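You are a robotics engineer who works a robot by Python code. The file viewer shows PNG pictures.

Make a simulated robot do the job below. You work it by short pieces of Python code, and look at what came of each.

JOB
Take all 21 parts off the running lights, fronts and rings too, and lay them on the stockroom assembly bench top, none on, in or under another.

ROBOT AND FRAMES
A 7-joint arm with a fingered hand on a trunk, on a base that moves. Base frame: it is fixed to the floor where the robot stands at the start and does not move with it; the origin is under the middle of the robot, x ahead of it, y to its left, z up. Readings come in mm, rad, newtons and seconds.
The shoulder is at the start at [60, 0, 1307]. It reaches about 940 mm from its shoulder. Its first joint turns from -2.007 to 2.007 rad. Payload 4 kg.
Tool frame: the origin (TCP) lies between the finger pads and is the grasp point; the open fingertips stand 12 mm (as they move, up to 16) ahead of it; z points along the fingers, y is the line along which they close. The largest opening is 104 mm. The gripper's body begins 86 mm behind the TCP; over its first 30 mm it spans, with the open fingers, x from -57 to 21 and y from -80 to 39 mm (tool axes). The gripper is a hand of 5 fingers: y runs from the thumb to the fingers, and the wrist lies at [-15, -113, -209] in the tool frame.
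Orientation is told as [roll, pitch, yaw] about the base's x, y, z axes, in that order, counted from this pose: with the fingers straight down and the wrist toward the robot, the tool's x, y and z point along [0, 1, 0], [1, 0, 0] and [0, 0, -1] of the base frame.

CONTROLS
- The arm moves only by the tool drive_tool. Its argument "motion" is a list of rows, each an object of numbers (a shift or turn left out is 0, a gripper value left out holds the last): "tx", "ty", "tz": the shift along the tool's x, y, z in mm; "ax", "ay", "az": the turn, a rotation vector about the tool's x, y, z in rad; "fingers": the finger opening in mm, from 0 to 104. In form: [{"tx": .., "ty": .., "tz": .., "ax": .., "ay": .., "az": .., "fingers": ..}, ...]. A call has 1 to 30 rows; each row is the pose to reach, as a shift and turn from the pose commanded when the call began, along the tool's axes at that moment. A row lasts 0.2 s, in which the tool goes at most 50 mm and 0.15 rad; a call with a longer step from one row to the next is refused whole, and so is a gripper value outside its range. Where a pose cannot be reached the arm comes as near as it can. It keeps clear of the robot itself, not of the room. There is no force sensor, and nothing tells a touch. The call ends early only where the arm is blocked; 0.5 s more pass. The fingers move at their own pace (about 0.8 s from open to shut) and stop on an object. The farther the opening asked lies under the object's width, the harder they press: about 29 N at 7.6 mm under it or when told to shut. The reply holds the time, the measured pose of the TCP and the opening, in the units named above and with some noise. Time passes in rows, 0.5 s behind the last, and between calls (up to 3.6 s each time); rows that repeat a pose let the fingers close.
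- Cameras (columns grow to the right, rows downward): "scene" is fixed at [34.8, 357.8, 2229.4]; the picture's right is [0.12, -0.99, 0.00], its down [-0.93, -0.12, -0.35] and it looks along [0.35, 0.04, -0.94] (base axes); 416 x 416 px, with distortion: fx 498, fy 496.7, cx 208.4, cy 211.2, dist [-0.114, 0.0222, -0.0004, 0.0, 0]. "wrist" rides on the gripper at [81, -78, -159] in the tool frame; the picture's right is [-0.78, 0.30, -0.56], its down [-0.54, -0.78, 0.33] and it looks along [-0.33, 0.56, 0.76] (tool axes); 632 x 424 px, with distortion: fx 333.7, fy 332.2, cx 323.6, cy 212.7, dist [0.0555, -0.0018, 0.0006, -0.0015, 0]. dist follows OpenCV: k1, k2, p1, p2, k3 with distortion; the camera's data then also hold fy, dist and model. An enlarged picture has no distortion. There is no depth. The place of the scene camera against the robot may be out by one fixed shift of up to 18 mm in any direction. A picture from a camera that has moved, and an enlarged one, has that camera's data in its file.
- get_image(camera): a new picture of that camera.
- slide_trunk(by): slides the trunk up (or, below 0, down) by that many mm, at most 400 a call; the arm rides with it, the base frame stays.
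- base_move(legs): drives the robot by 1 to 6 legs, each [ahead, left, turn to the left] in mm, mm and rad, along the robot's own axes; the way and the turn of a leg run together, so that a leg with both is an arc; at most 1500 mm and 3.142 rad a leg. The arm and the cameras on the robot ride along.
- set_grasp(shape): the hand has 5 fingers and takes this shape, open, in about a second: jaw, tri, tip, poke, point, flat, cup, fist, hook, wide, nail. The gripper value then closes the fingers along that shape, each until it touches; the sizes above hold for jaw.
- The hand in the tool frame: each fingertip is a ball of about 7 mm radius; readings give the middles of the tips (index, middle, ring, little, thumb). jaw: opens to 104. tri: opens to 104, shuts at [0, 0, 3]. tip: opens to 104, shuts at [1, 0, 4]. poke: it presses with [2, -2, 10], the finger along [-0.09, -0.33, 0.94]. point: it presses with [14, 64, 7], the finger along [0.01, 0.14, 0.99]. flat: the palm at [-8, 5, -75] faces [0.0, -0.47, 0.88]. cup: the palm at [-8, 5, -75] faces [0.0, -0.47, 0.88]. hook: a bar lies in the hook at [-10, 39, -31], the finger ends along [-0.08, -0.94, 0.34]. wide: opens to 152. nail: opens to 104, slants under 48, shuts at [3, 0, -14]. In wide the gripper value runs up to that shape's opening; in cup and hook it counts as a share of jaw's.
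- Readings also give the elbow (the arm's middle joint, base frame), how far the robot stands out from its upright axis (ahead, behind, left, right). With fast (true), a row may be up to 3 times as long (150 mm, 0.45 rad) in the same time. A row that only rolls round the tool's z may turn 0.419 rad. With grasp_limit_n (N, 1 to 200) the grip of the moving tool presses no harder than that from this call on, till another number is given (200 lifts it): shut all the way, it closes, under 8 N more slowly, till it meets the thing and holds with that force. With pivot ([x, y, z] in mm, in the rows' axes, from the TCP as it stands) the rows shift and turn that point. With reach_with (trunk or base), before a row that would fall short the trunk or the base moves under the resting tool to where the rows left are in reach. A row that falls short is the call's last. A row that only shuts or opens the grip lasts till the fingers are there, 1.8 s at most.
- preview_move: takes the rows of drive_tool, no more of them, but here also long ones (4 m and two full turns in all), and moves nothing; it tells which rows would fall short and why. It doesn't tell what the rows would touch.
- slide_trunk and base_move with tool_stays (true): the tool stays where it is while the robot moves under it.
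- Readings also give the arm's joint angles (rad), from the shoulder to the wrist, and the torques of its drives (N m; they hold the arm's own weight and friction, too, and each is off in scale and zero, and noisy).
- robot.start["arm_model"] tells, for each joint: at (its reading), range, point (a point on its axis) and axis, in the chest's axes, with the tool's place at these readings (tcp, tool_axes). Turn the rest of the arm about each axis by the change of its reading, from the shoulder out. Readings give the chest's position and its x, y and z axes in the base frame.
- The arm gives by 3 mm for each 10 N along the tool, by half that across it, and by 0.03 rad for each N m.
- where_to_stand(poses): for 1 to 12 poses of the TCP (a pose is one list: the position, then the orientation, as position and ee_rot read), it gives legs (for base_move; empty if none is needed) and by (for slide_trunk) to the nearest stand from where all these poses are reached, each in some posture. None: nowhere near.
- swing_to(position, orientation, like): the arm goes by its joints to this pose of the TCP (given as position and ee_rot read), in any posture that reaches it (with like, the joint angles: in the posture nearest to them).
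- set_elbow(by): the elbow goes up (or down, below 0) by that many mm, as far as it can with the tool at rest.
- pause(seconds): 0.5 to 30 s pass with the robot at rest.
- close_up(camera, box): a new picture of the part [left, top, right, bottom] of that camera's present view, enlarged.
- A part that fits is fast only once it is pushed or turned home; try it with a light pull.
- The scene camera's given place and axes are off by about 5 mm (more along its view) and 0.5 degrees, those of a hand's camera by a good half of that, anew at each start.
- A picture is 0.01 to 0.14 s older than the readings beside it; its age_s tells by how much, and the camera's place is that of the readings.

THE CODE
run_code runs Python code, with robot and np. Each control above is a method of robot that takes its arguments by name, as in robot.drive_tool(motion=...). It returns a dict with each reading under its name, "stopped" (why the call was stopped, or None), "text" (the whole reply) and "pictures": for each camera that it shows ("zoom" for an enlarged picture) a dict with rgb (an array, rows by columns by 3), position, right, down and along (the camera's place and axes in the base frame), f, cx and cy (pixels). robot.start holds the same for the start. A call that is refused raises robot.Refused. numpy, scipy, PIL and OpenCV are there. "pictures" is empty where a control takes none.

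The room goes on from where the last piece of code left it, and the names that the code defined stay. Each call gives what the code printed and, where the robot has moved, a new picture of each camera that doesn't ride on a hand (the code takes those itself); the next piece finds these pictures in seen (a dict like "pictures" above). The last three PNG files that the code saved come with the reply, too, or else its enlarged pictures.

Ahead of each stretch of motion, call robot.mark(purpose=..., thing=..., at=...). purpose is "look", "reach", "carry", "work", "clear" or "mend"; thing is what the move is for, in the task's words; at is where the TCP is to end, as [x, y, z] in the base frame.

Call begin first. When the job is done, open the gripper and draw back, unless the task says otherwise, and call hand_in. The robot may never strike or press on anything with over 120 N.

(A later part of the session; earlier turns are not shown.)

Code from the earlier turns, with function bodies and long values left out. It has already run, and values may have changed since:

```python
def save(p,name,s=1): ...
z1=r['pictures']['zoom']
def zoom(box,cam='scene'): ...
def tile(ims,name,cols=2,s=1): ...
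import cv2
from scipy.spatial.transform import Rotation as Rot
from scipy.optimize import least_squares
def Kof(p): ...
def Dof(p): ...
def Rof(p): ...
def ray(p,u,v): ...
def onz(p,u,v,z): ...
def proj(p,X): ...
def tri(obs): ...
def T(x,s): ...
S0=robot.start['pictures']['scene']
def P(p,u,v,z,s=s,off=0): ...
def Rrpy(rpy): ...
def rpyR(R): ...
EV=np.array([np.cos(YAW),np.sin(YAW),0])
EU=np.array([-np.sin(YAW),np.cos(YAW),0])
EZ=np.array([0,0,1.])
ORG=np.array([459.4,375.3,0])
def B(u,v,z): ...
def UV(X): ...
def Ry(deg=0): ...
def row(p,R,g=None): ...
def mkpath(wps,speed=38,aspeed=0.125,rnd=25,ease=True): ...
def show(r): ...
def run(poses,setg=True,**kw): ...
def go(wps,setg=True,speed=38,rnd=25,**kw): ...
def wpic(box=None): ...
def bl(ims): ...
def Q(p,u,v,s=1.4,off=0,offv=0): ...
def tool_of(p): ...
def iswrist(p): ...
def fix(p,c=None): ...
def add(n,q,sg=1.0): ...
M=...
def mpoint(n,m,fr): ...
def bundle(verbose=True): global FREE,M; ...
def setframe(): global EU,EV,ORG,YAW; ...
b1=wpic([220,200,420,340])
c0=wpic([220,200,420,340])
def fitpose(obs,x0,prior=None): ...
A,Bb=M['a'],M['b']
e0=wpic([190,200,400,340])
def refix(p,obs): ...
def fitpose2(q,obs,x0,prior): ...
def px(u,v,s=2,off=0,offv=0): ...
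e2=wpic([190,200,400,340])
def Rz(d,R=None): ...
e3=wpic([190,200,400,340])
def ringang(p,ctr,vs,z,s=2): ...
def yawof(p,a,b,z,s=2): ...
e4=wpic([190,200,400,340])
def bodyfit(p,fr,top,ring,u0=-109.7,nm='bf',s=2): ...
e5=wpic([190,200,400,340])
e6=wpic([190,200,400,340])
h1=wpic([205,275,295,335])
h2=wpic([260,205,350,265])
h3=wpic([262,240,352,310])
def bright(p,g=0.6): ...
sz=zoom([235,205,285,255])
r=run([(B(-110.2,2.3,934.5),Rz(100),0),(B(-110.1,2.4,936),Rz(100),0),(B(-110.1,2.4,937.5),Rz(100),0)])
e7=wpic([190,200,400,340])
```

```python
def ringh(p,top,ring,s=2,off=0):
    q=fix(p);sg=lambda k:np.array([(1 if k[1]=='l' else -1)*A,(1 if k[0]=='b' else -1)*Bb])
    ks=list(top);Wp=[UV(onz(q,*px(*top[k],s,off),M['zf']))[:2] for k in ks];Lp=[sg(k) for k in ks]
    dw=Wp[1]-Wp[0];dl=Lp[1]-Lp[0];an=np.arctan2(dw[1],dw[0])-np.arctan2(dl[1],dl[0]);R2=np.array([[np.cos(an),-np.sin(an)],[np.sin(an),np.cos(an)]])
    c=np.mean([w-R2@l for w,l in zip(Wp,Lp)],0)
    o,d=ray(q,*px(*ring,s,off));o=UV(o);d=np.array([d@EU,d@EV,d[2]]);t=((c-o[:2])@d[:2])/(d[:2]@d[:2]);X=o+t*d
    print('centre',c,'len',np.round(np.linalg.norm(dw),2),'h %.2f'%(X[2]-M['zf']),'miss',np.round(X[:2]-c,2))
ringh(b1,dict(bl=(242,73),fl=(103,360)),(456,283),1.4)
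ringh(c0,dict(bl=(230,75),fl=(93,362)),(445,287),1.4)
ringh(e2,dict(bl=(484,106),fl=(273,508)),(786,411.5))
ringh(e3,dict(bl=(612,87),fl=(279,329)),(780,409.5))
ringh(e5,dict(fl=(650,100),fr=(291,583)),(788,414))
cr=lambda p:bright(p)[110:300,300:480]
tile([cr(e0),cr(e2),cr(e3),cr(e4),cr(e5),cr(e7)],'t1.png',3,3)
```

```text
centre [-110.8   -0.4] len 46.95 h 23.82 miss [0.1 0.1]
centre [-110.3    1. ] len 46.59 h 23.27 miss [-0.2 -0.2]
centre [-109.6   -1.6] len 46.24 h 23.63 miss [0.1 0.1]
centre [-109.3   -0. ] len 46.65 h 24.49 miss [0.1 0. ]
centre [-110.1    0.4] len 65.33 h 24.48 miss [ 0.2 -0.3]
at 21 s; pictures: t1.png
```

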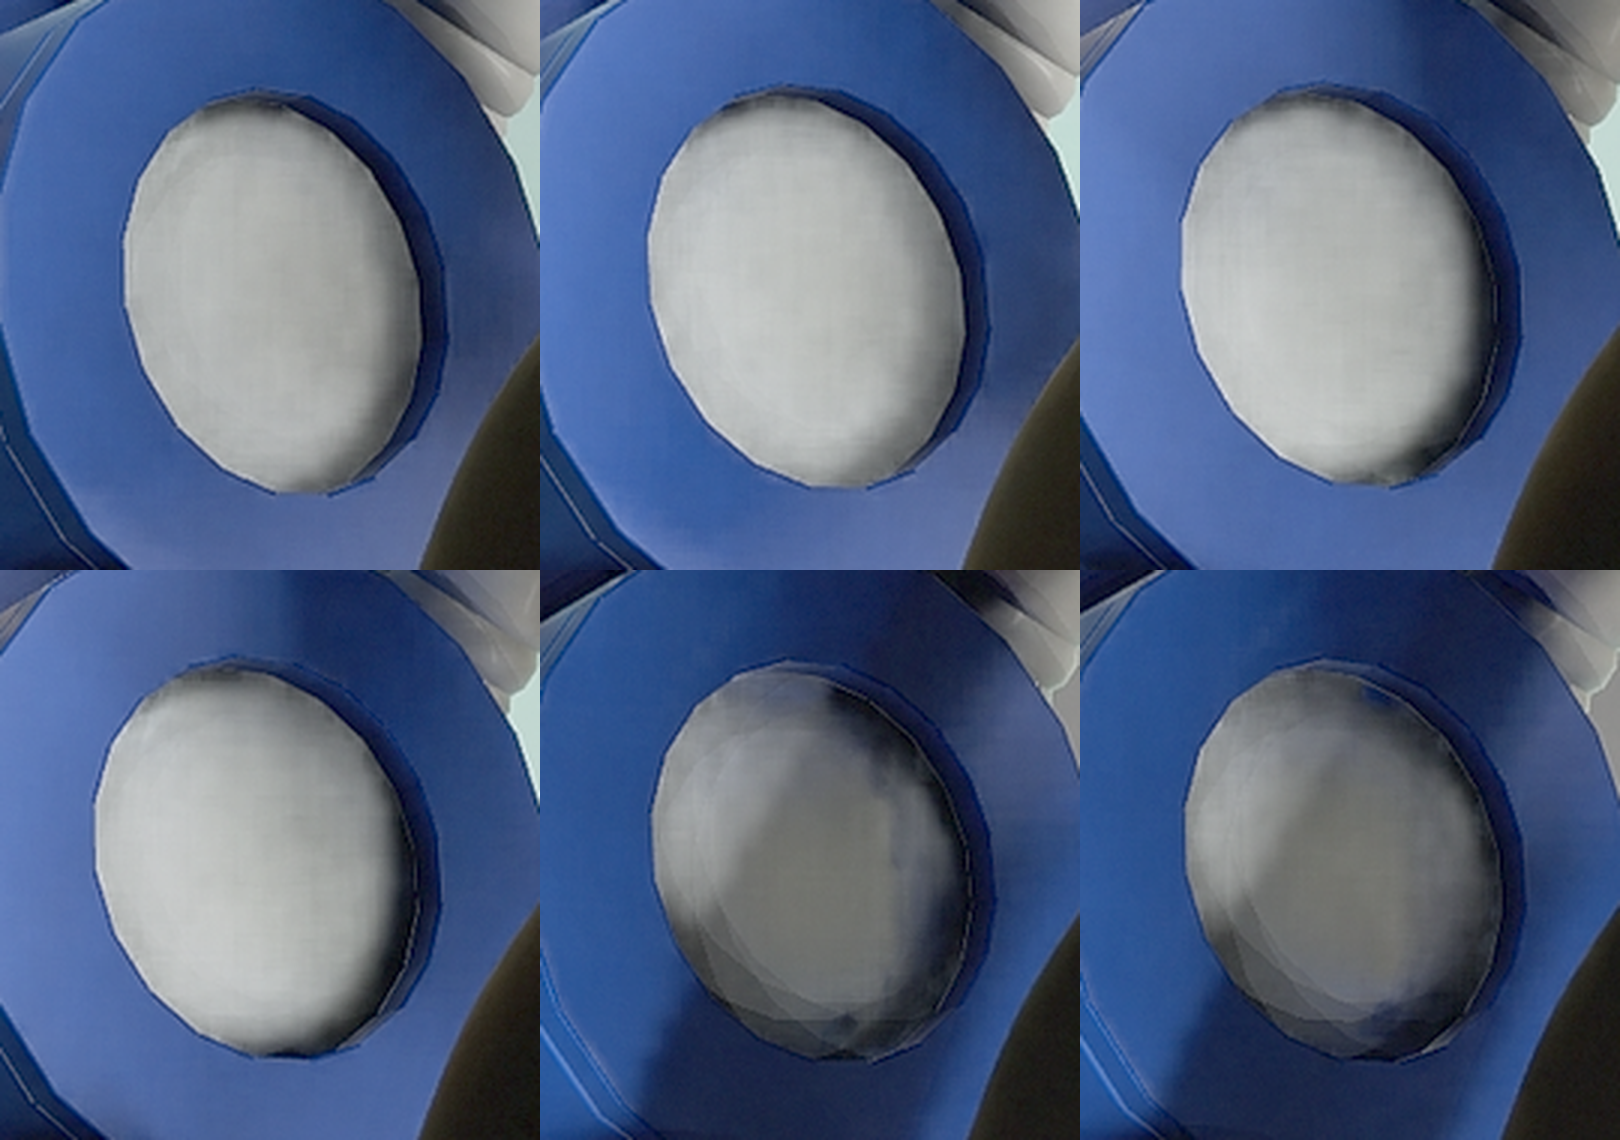

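```python
bodyfit(e7,dict(fl=(380,78),fr=(92,437)),dict(fl=(456,68),fr=(196,395)),(547,288),s=1.4)
r=run([(B(-110.1,2.3,z),Rz(100),0) for z in (934,931,928.5)]);print(r['joint torques'])
e8=wpic([190,200,400,340])
if UV(r['position'])[2]<931.3:
    r=run([(B(-110.1,2.0,z),Rz(100),0) for z in (924,919.5,919.5)]);print(r['joint torques'],r['fingertips'])
    e9=wpic([190,200,400,340])
    r=run([(B(-110.1,2.0,z),Rz(100),0) for z in (925,930,932,933.5)]);print(r['joint torques'],r['fingertips'])
    e10=wpic([190,200,400,340])
    tile([bright(e8),bright(e9),bright(e10)],'t1.png',2,1.4)
else: save(bright(e8),'t1.png',2)
```

```text
[  -0.6 -109.7  919.2   -0.1    0.2   -1.2] [ 0.   0.1  0.2 -0.  -0.2  0.1 -0.6 -0.   1.  -0.1  0.1 -0.2]
t 21.6 uvz [-109.9    1.6  933.1] cmd [-110.1    2.3  928.5] rot [  0.2   0.1 114.1] gap 31.0 stopped None
[-0.61, -12.39, -1.88, -3.73, -0.06, 0.39, -0.16]
at 22 s; pictures: scene, t1.png
```

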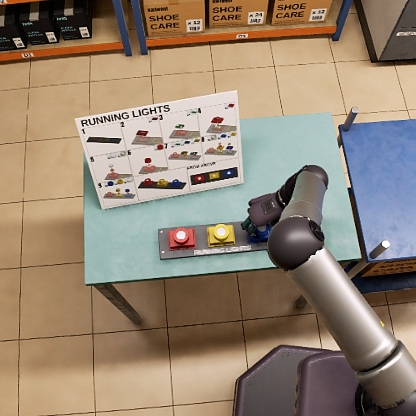

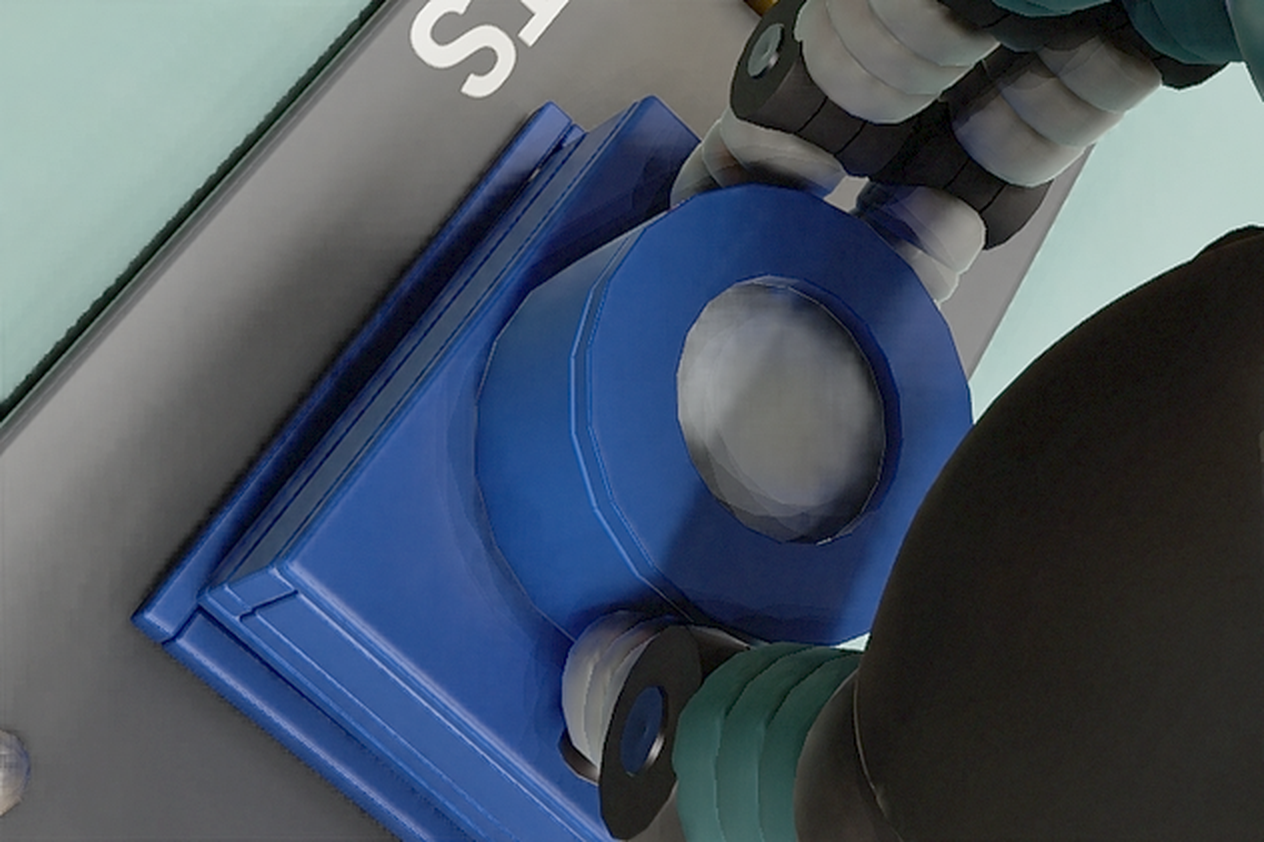

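```python
bodyfit(e8,dict(fl=(551,100),fr=(137,618)),dict(fl=(653,95),fr=(277,565)),(789,409))
robot.mark(purpose='mend',thing='blue light',at=list(B(-110.1,2.2,928.5)))
r=run([(B(-110.1,2.3,933),Rz(100),0),(B(-110.1,2.3,935.5),Rz(100.8),0),(B(-110.1,2.3,935.2),Rz(101.8),0),(B(-110.1,2.3,932),Rz(102),0),(B(-110.1,2.2,928.5),Rz(102),0)]);print(r['joint torques'])
e8=wpic([190,200,400,340]);save(bright(e8),'t1.png',2)
```

```text
[  -0.7 -110.8  918.3   -0.8    0.1   -1.5] [ 0.1 -0.1  0.6 -0.1 -0.6  0.1 -0.7 -1.1  0.9 -0.4  0.1 -0.3]
t 23.0 uvz [-108.7    0.4  932.2] cmd [-110.1    2.2  928.5] rot [ -0.2   0.1 116.1] gap 31.6 stopped None
[-0.69, -13.11, -2.4, -3.73, 0.12, 0.09, -0.2]
at 23 s; pictures: scene, t1.png
```

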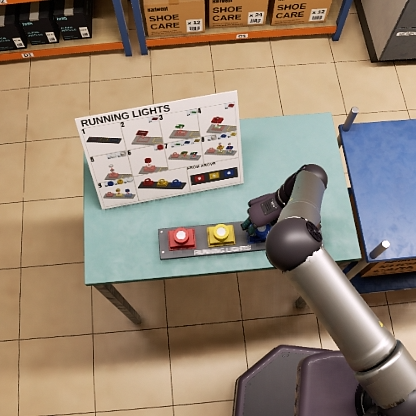

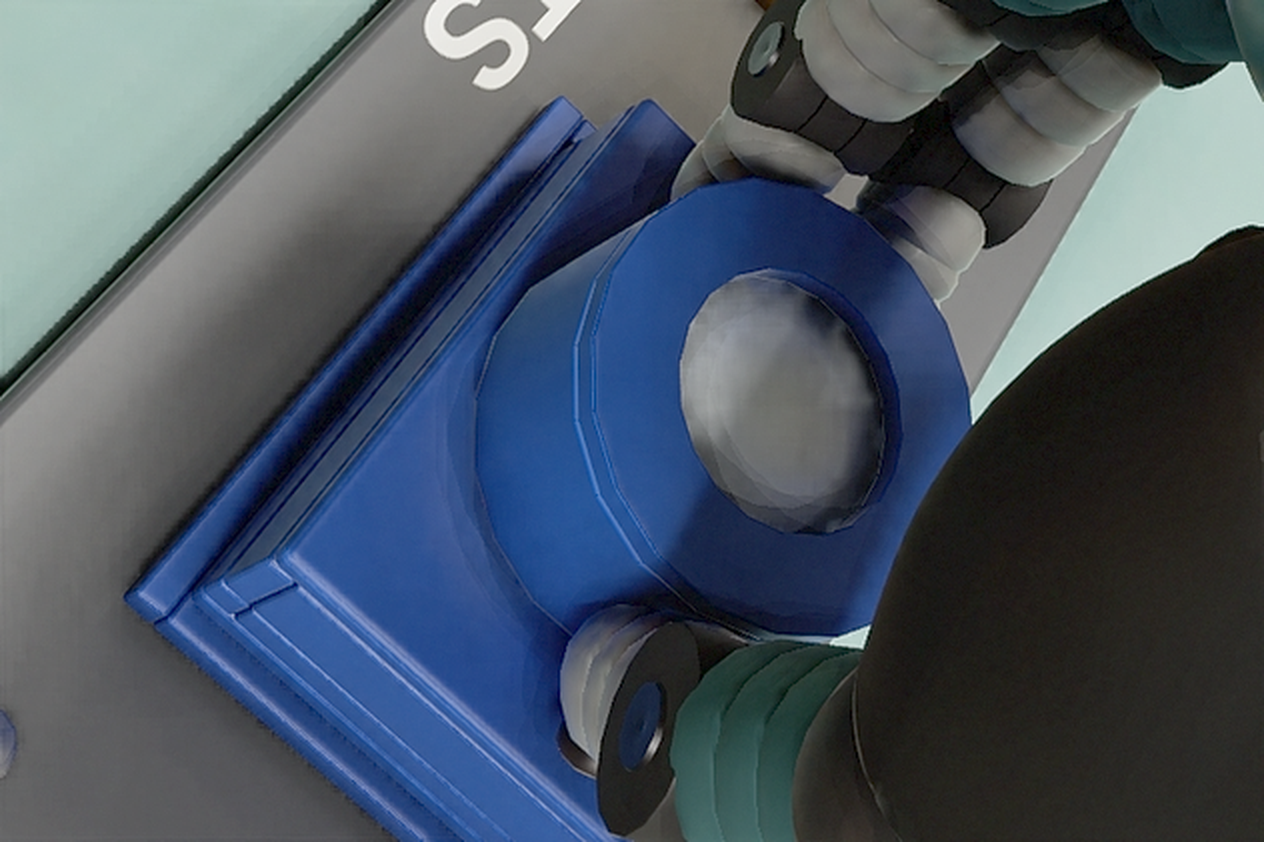

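```python
bodyfit(e8,dict(fl=(560,96),fr=(127,596)),dict(fl=(648,98),fr=(278,556)),(791,401))
h1=wpic([200,270,290,330]);h2=wpic([260,205,350,265]);h3=wpic([240,305,330,365])
tile([bright(h1),bright(h2),bright(h3),bright(zoom([243,215,278,250]))],'t1.png',2,1.4)
```

```text
[  -0.2 -110.5  917.    -2.9   -0.2   -0.2] [ 0.2 -0.2  0.5  0.  -0.6  0.1 -0.2 -0.8  0.6 -1.4 -0.1 -0. ]
at 23 s; pictures: t1.png
```

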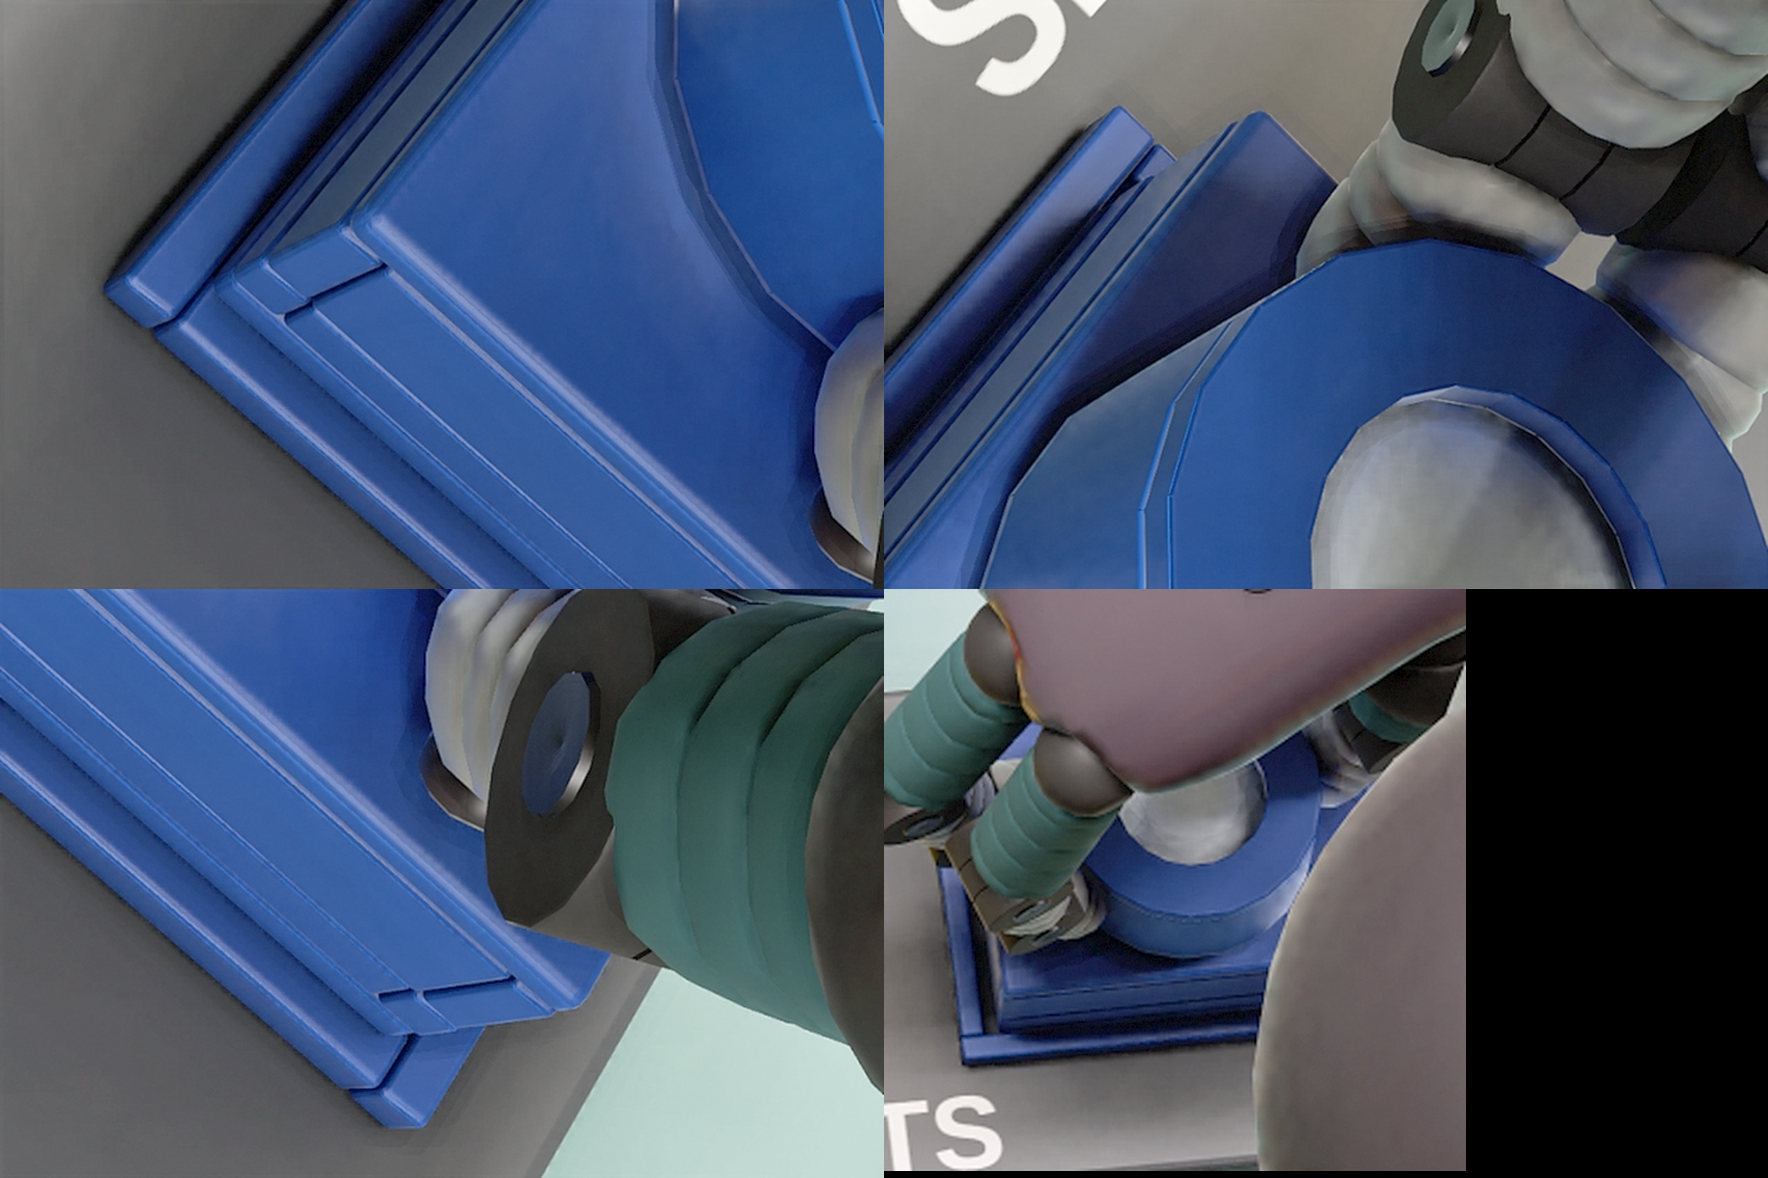

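```python
r=run([(B(-109,2.2,932),Rz(102),0),(B(-108.3,2.2,934.3),Rz(102),0),(B(-107,2.2,934.3),Rz(102),0),(B(-107,2.2,932.5),Rz(102),0),(B(-108,2.2,930),Rz(102),0),(B(-109.2,2.0,927.5),Rz(102),0)]);print(r['joint torques'])
e8=wpic([190,200,400,340])
if UV(r['position'])[2]<930.9:
    robot.mark(purpose='work',thing='blue light',at=list(B(-109.6,1.8,929)))
    r=run([(B(-109.6,1.8,z),Rz(102),0) for z in (923.5,919.5,919.5)]);print(r['joint torques'],r['fingertips'])
    e9=wpic([190,200,400,340])
    z0=UV(r['position'])[2]
    r=run([(B(-109.6,1.8,z),Rz(102),0) for z in (925,z0+1,z0+3,z0+4)]);print(r['joint torques'],r['fingertips'])
    e10=wpic([190,200,400,340])
    tile([bright(e8),bright(e9),bright(e10)],'t1.png',2,1.4)
else: save(bright(e8),'t1.png',2)
```

```text
t 24.4 uvz [-108.4    1.5  929.6] cmd [-109.2    2.   927.5] rot [ -0.1  -0.2 116.1] gap 31.0 stopped None
[-0.66, -15.24, -2.6, -3.62, -0.15, -0.61, -0.02]
t 25.1 uvz [-106.9    1.   928.5] cmd [-109.6    1.8  919.5] rot [ -0.2  -0.3 116.1] gap 31.7 stopped None
[-0.77, -10.23, -0.98, -1.95, -0.96, 0.65, -0.18] [[8.5, 23.9, 4.7], [-9.4, 22.2, 3.7], [-25.0, -3.4, -65.3], [-37.0, -5.0, -70.7], [0.1, -25.9, 2.9]]
t 26.5 uvz [-109.5    0.4  932.5] cmd [-109.6    1.8  932.5] rot [ -0.1  -0.2 116.1] gap 31.3 stopped None
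[-0.98, -17.23, -3.67, -5.18, 0.34, -0.74, -0.01] [[8.5, 23.9, 4.7], [-9.4, 22.2, 3.7], [-25.0, -3.4, -65.3], [-37.0, -5.0, -70.7], [0.1, -25.9, 2.9]]
at 26 s; pictures: scene, t1.png
```

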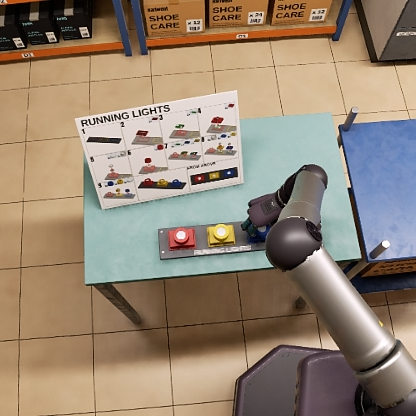

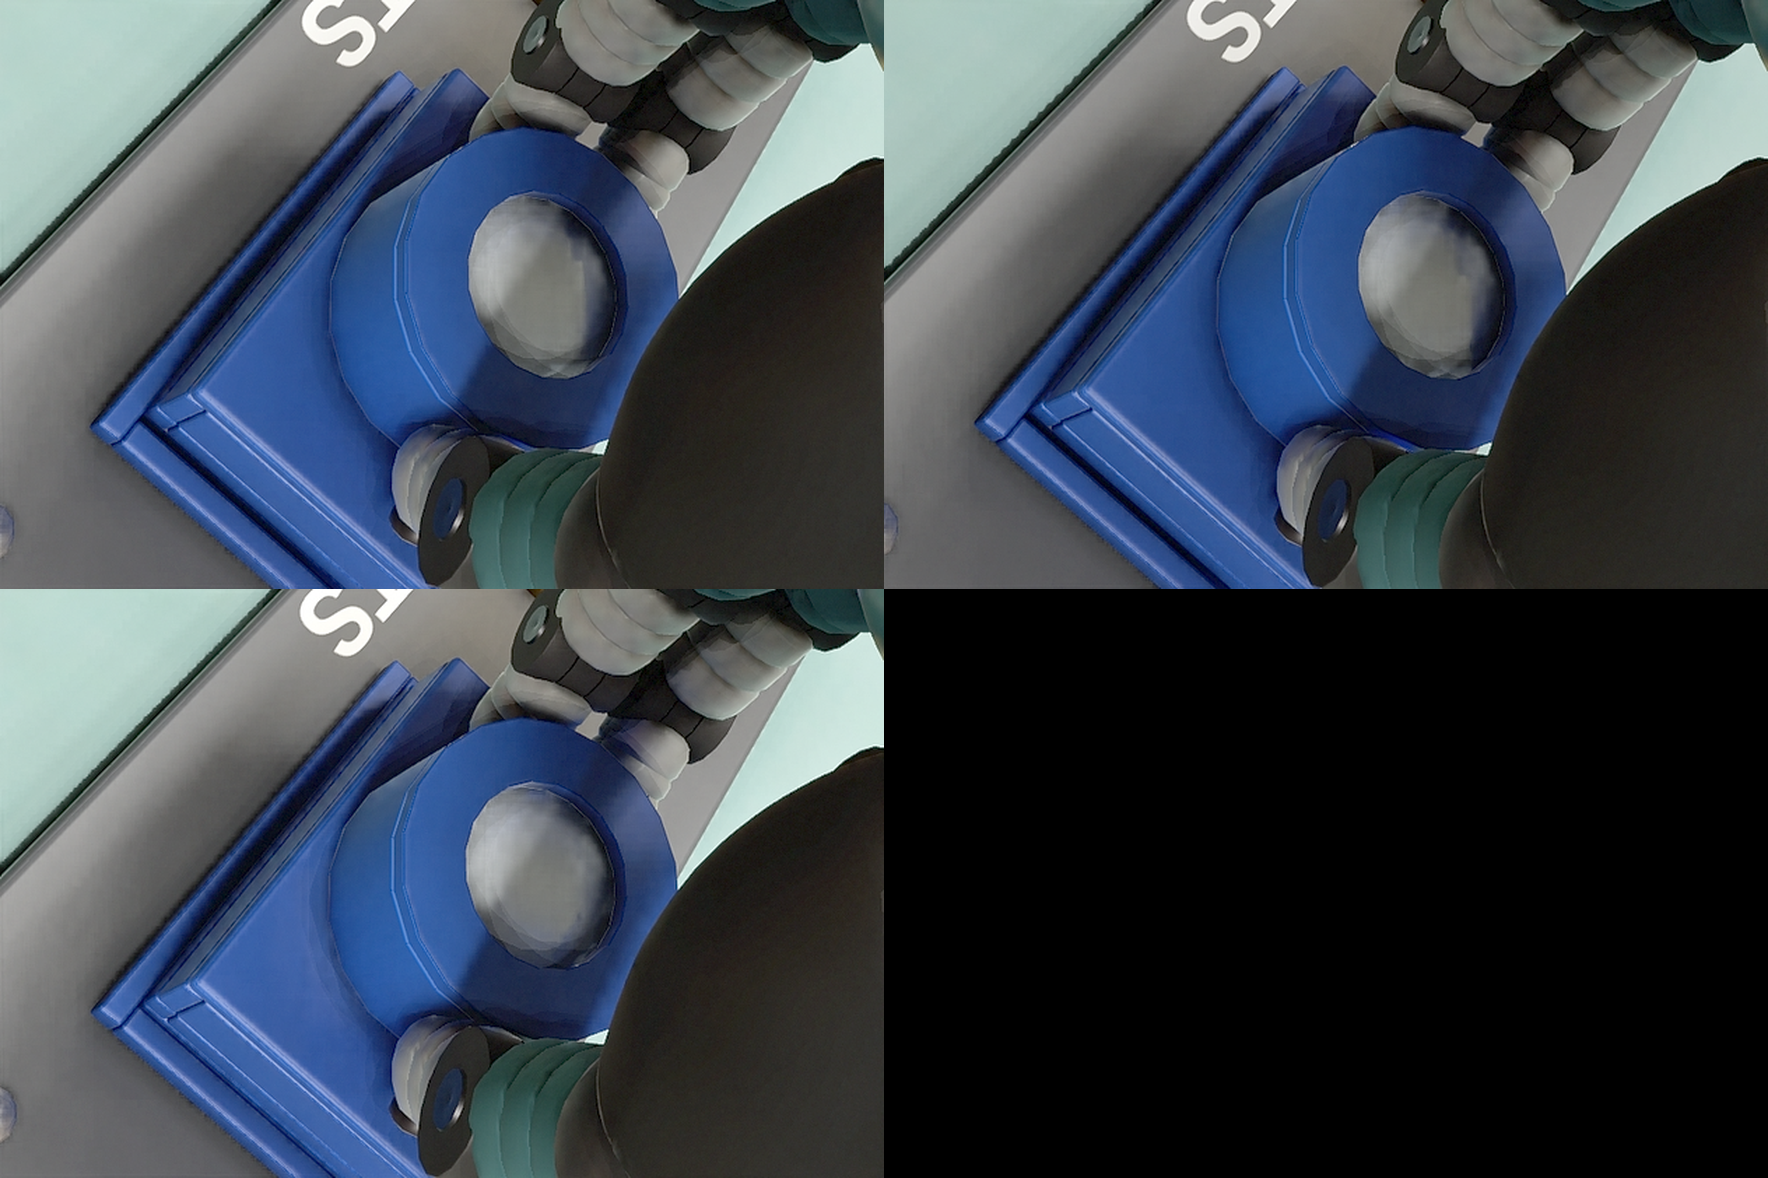

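```python
S0f=fix(S0)
zs1=z1 # early enlarged view of the sheet
BL=onz(fix(z1),77,351,881);BR=onz(fix(z1),401,293,881);print(UV(BL),UV(BR),np.linalg.norm(BL-BR))
e=(BL-BR)/np.linalg.norm(BL-BR)
def topc(Bc,uv):
    o,d=ray(fix(z1),*uv);t=((Bc-o)@e)/(d@e);return o+t*d
o1,d1_=ray(fix(z1),12,142);o2,d2_=ray(fix(z1),386,77)
def rs(x):
    n=np.cross(e,EZ);n=n if n@EV>0 else -n
    up=n*x[0]+EZ*x[1]
    return np.r_[proj(fix(z1),BL+up)[0]-[12,142],proj(fix(z1),BR+up)[0]-[386,77]]
s=least_squares(rs,[100,250]);print(s.x,s.fun)
n=np.cross(e,EZ);n=n if n@EV>0 else -n;SH=dict(BL=BL,BR=BR,up=n*s.x[0]+EZ*s.x[1]);print(UV(BL+SH['up']),UV(BR+SH['up']))
for a in (140,170,190,220):
    print(a,robot.preview_move(motion=[row(B(-109.6,1.8,929),Rz(b)) for b in np.linspace(110,a,6)])['text'])
```

```text
[334.1 118.1 881. ] [-84.3 158.4 881. ] 420.32932999891125
[151.8 260.8] [ 0.6 -1.5  1.1  1.2]
[ 348.7  269.2 1141.8] [ -69.7  309.5 1141.8]
140 every row is in reach
fingertips at the last pose, as now bent (base frame): [[462.0, 272.0, 925.0], [471.0, 286.0, 926.0], [501.0, 289.0, 994.0], [508.0, 299.0, 1000.0], [510.0, 257.0, 926.0]]
170 every row is in reach
fingertips at the last pose, as now bent (base frame): [[464.0, 259.0, 925.0], [464.0, 276.0, 926.0], [489.0, 294.0, 994.0], [489.0, 306.0, 1000.0], [513.0, 270.0, 926.0]]
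190 every row is in reach
fingertips at the last pose, as now bent (base frame): [[468.0, 251.0, 925.0], [463.0, 268.0, 926.0], [480.0, 293.0, 994.0], [476.0, 304.0, 1000.0], [511.0, 279.0, 926.0]]
220 every row is in reach
fingertips at the last pose, as now bent (base frame): [[479.0, 244.0, 925.0], [467.0, 256.0, 926.0], [469.0, 286.0, 994.0], [460.0, 294.0, 1000.0], [502.0, 289.0, 926.0]]
at 26 s; pictures: scene
```

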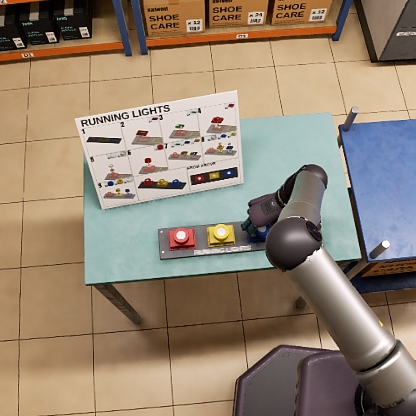

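```python
robot.mark(purpose='work',thing='blue ring',at=list(B(-109.6,1.5,929.5)))
ps=[(B(-109.4,1.8,930),Rz(102),0),(B(-109.4,1.8,928.3),Rz(104),0)]+[(B(-109.6,1.6,928.5+0.008*(a-104)),Rz(a),0) for a in (114,128,142,156,170,180,185)]
r=run(ps);print(r['joint torques'],r['fingertips'],r['joint angles'],r['elbow'])
e11=wpic([190,200,400,340])
save(bright(e11),'t1.png',2)
```

```text
t 28.7 uvz [-108.9    0.4  930. ] cmd [-109.6    1.6  929.1] rot [  -0.1   -0.1 -161.1] gap 31.4 stopped None
[0.7, -17.85, -4.16, -4.84, -1.29, -0.46, -0.06] [[7.7, 22.4, 4.1], [-9.4, 22.2, 3.7], [-25.0, -3.4, -65.3], [-37.0, -5.0, -70.7], [-0.8, -25.9, 2.9]] [-0.855, 1.541, -0.805, 0.853, -2.248, -1.682, -0.136] [291.5, 264.9, 1314.7]
at 29 s; pictures: scene, t1.png
```

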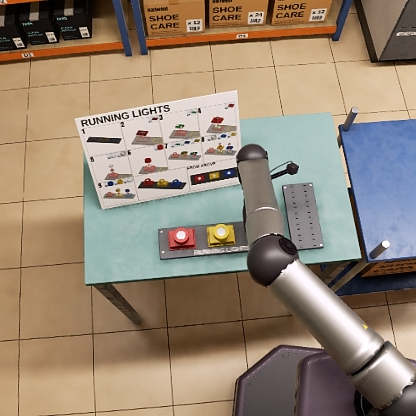

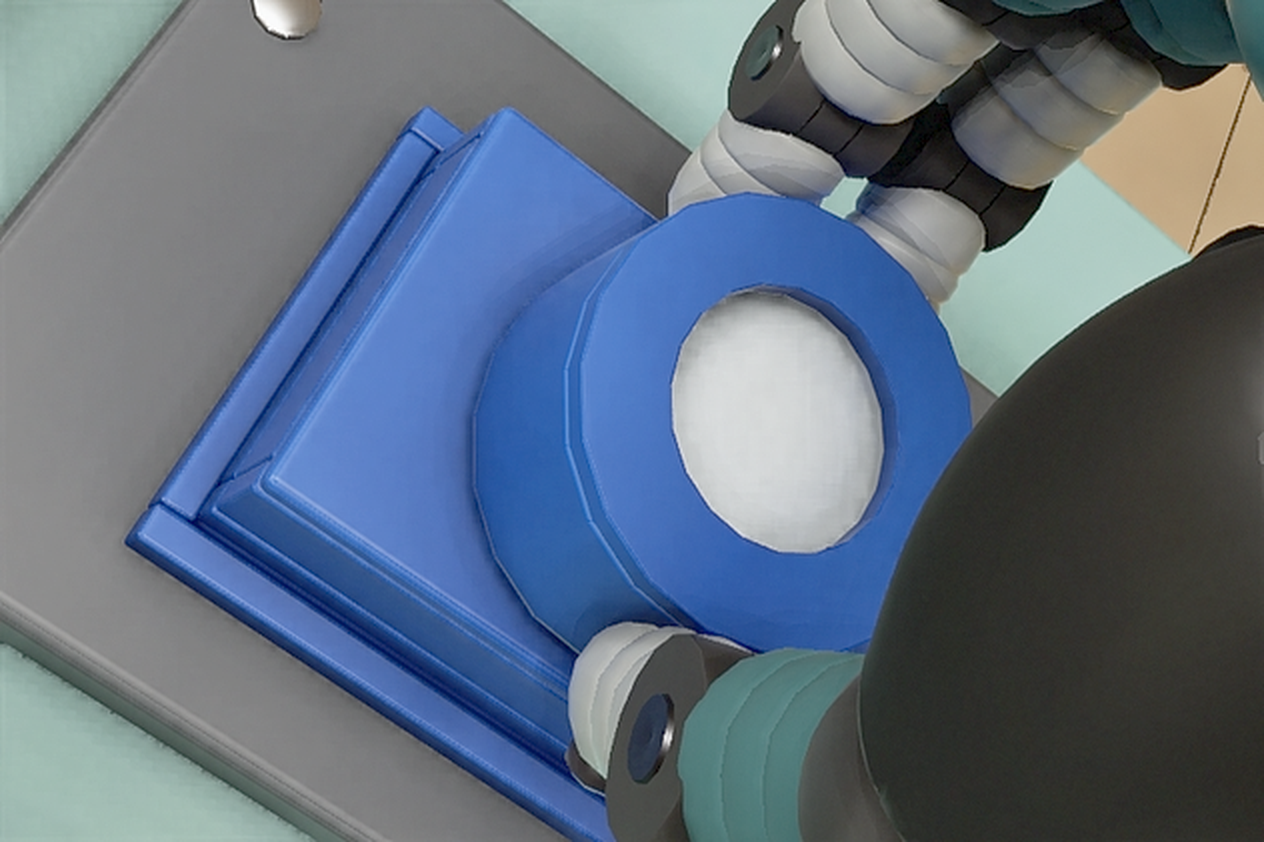

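```python
ringh(e11,dict(fr=(508,106),br=(262,486)),(786,418))
R_=Rz(185)
r=run([(B(-109.6,v,z),R_,0) for v,z in ((3.5,928),(6,928),(7.5,928.5))],grasp_limit_n=200);print(r['joint torques'],r['fingertips'])
e12=wpic([190,200,400,340])
r=run([(B(-109.6,v,z),R_,0) for v,z in ((8,931),(8.5,933.5),(9,935.5))]);print(r['joint torques'],r['fingertips'])
e13=wpic([190,200,400,340])
tile([bright(e12),bright(e13)],'t1.png',2,1.4)
```

```text
centre [-111.1    0.6] len 47.59 h 25.51 miss [-0.1 -0.1]
t 29.7 uvz [-109.     2.4  930.3] cmd [-109.6    7.5  928.5] rot [   0.1   -0.6 -160.9] gap 30.7 stopped None
[3.19, -18.39, -4.82, -7.1, -1.45, 1.04, 0.1] [[7.1, 24.0, 4.3], [-9.3, 22.2, 2.7], [-25.0, -3.4, -65.3], [-37.0, -5.0, -70.7], [-1.0, -24.5, 3.2]]
t 30.7 uvz [-110.5    3.5  933.4] cmd [-109.6    9.   935.5] rot [   0.    -1.  -160.9] gap 29.7 stopped None
[2.69, -22.25, -5.11, -9.11, -1.16, 0.65, 0.0] [[7.1, 24.0, 4.3], [-9.3, 22.2, 2.7], [-25.0, -3.4, -65.3], [-37.0, -5.0, -70.7], [-1.0, -24.5, 3.2]]
at 31 s; pictures: scene, t1.png
```

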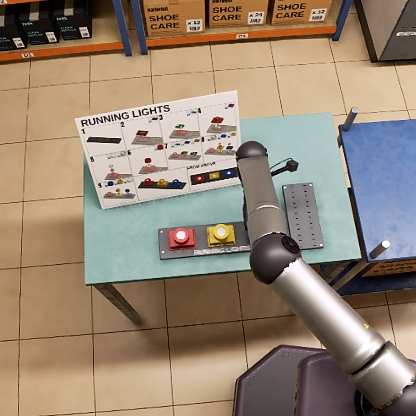

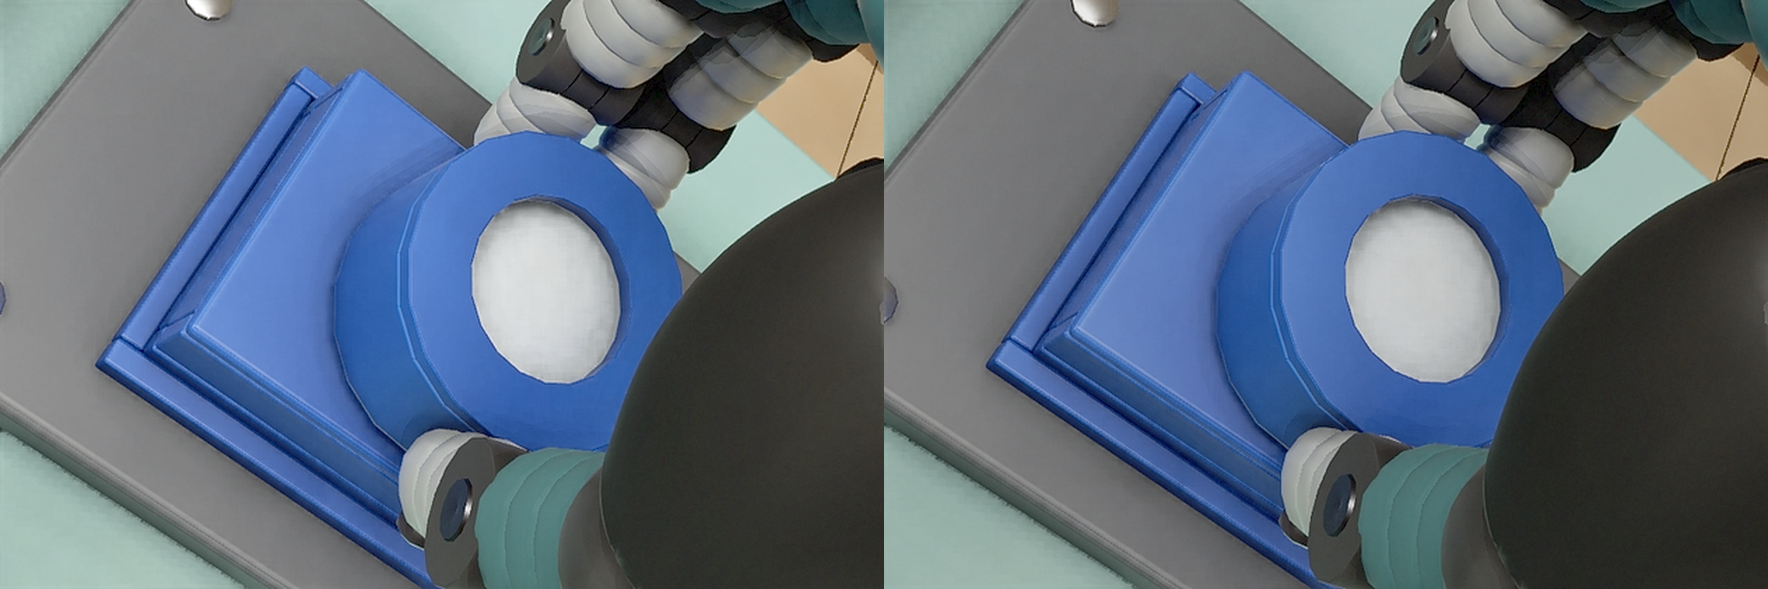

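```python
def rect(p,c,z,half=(42,32),res=14,flip=False):
    q=fix(p);W=int(2*half[0]*res);H=int(2*half[1]*res)
    xs,ys=np.meshgrid(np.arange(W),np.arange(H));u=half[0]-xs/res;v=half[1]-ys/res
    if flip:u,v=-u,-v
    X=ORG+(c[0]+u)[...,None]*EU+(c[1]+v)[...,None]*EV+z*EZ
    uv=proj(q,X.reshape(-1,3)).reshape(H,W,2).astype(np.float32)
    return cv2.remap(bright(p),uv[...,0],uv[...,1],cv2.INTER_CUBIC)
ra=rect(e2,(-109.6,-1.6),M['zf'],half=(42,48),res=10);rb=rect(e11,(-111.1,0.6),M['zf'],half=(42,48),res=10,flip=True)
for im in(ra,rb):
    for sx in(-1,1):
        for sy in (-1,1):
            cv2.drawMarker(im,(int((42+sx*A)*10),int((48+sy*Bb)*10)),(255,255,0),cv2.MARKER_CROSS,30,1)
    cv2.circle(im,(420,480),213,(255,0,0),1)
tile([ra,rb],'t1.png',2,1)
```

```text
at 31 s; pictures: t1.png
```

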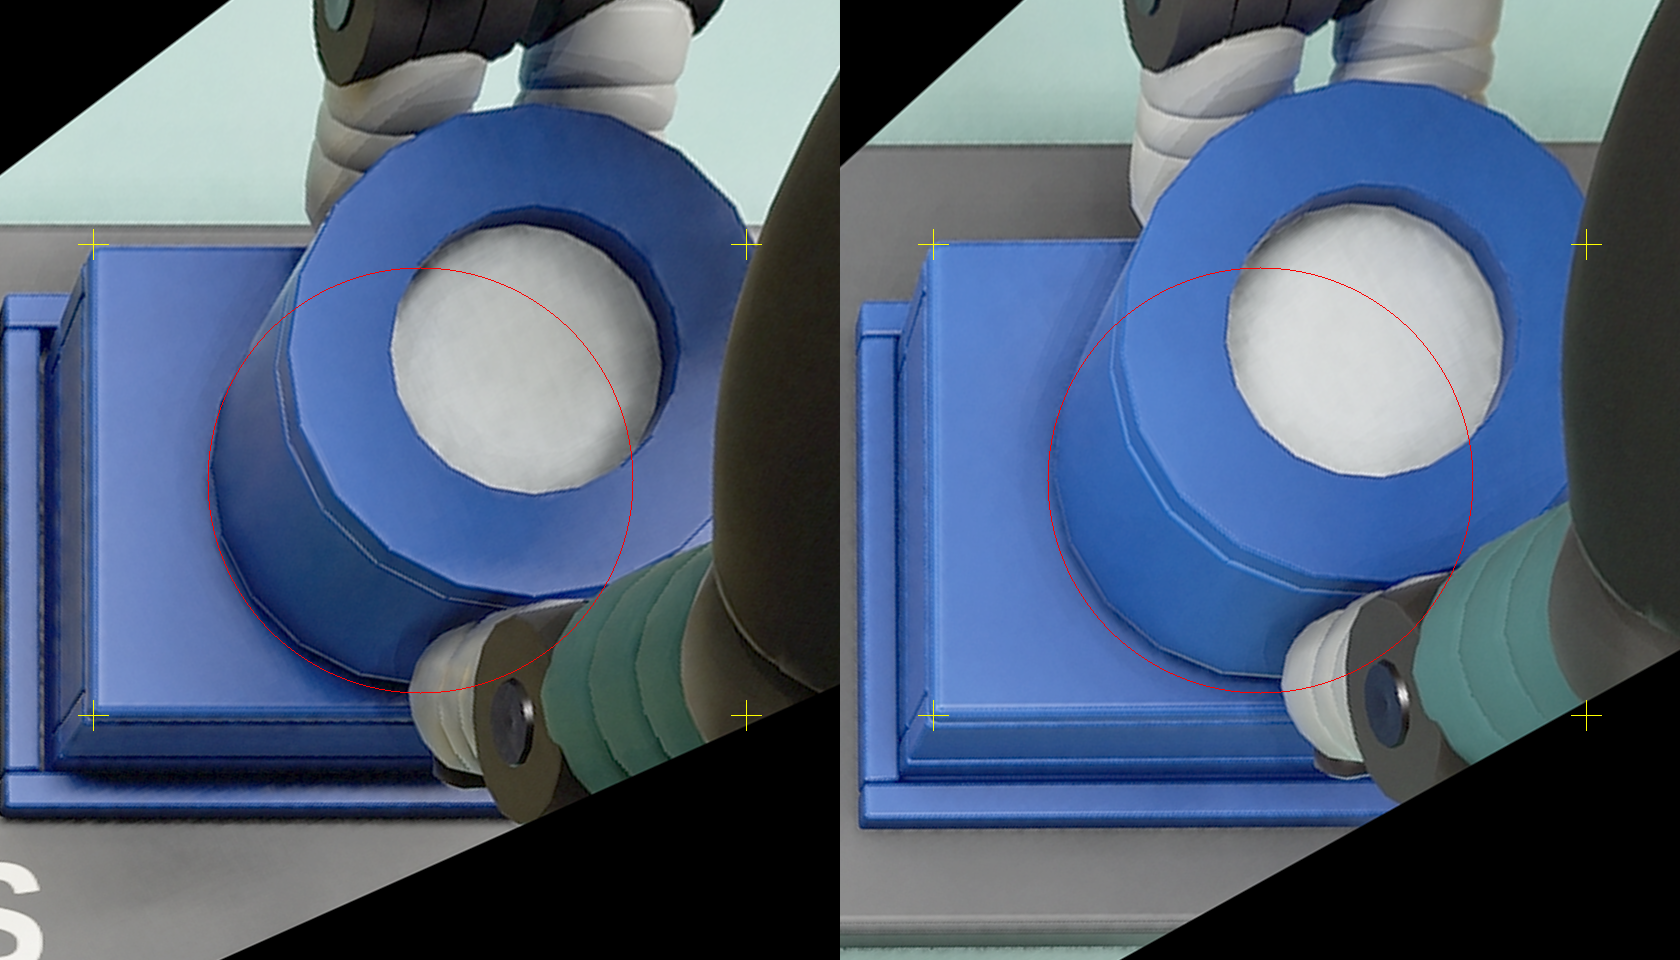

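```python
bodyfit(e11,dict(fr=(427,106),br=(127,540)),dict(fr=(508,106),br=(267,484)),(786,418),s=2)
bodyfit(e12,dict(fr=(305,67),br=(98,363)),dict(fr=(361,69),br=(190,329)),(551,288),s=1.4)
bodyfit(e13,dict(fr=(304,72),br=(104,364)),dict(fr=(362,70),br=(191,331)),(543,288),s=1.4)
h1=wpic([200,255,290,315]);h2=wpic([240,295,330,355]);tile([bright(h1,.8),bright(h2,.8)],'t1.png',2,1.4)
AM=robot.start['arm_model']
def fk(qs):
    Rm=np.eye(3);t=np.zeros(3);ax=[];pt=[]
    for i in range(7):
        a=Rm@np.array(AM['axis'][i]);p=Rm@np.array(AM['point'][i])+t;ax.append(a);pt.append(p)
        Ri=Rot.from_rotvec(a/np.linalg.norm(a)*(qs[i]-AM['at'][i])).as_matrix();Rm=Ri@Rm;t=Ri@(t-p)+p
    tcp=Rm@np.array(AM['tcp'])+t
    return tcp,np.array([np.r_[np.cross(a,tcp-p)/1000,a] for a,p in zip(ax,pt)]).T
tcp,J=fk(r['joint angles'])
t0=np.array([0.7,-17.85,-4.16,-4.84,-1.29,-0.46,-0.06])
for tq in ([3.19,-18.39,-4.82,-7.1,-1.45,1.04,0.1],r['joint torques']):
    wgt=np.array([1,1,1,1,2,3,3.]);F=np.linalg.lstsq(J[:3].T*wgt[:,None],(np.array(tq)-t0)*wgt,rcond=None)[0];print(F@EU,F@EV,F[2])
```

```text
[  -0.5 -110.2  914.3    0.5   -0.2    0.4] [ 0.   0.1 -0.1 -0.   0.1  0.1 -0.5 -0.5  0.1  0.2 -0.1  0.1]
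[   0.4 -110.1  913.5    0.1    0.7    0. ] [-0.1  0.   0.2 -0.1 -0.1  0.   0.4 -0.4 -0.1  0.   0.4  0. ]
[   0.3 -110.3  914.3    1.7    3.4    0.4] [-0.5  0.3  0.3 -0.5  0.3  0.2  0.3 -0.6  0.1  0.9  1.7  0.1]
-0.7953214377291375 6.522899538487263 -2.0527332212497
1.4240585399073757 8.181173997692175 4.040432060083937
at 31 s; pictures: t1.png
```

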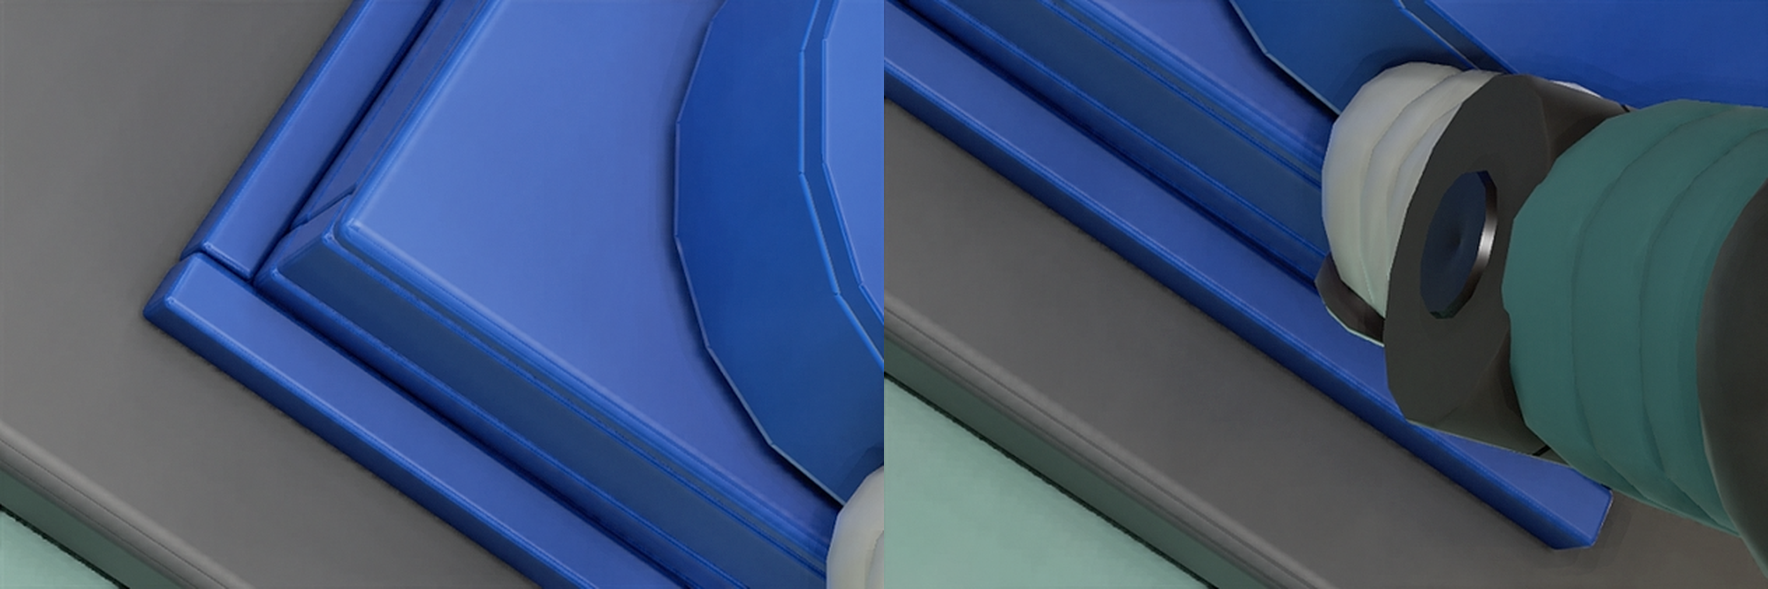

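```python
def force(r,t0):
    tcp,J=fk(r['joint angles']);wgt=np.array([1,1,1,1,2,3,3.]);F=np.linalg.lstsq(J[:3].T*wgt[:,None],(np.array(r['joint torques'])-t0)*wgt,rcond=None)[0];return np.array([F@EU,F@EV,F[2]])
r=run([(B(-109.6,v,z),R_,0) for v,z in ((11,936),(12.5,937.5),(13,939))]);print(r['joint torques'],r['fingertips'],force(r,t0))
e14=wpic([190,200,400,340])
tile([bright(e13),bright(e14)],'t1.png',2,1.4)
```

```text
t 31.8 uvz [-111.3    7.2  936.3] cmd [-109.6   13.   939. ] rot [  -0.1   -1.5 -161. ] gap 28.9 stopped None
[2.44, -24.37, -5.89, -10.76, -1.06, 1.06, 0.02] [[8.2, 25.2, 4.8], [-9.0, 23.3, 2.5], [-25.0, -3.4, -65.3], [-37.0, -5.0, -70.7], [-1.0, -24.5, 3.2]] [ 2.6 11.5  6.2]
at 32 s; pictures: scene, t1.png
```

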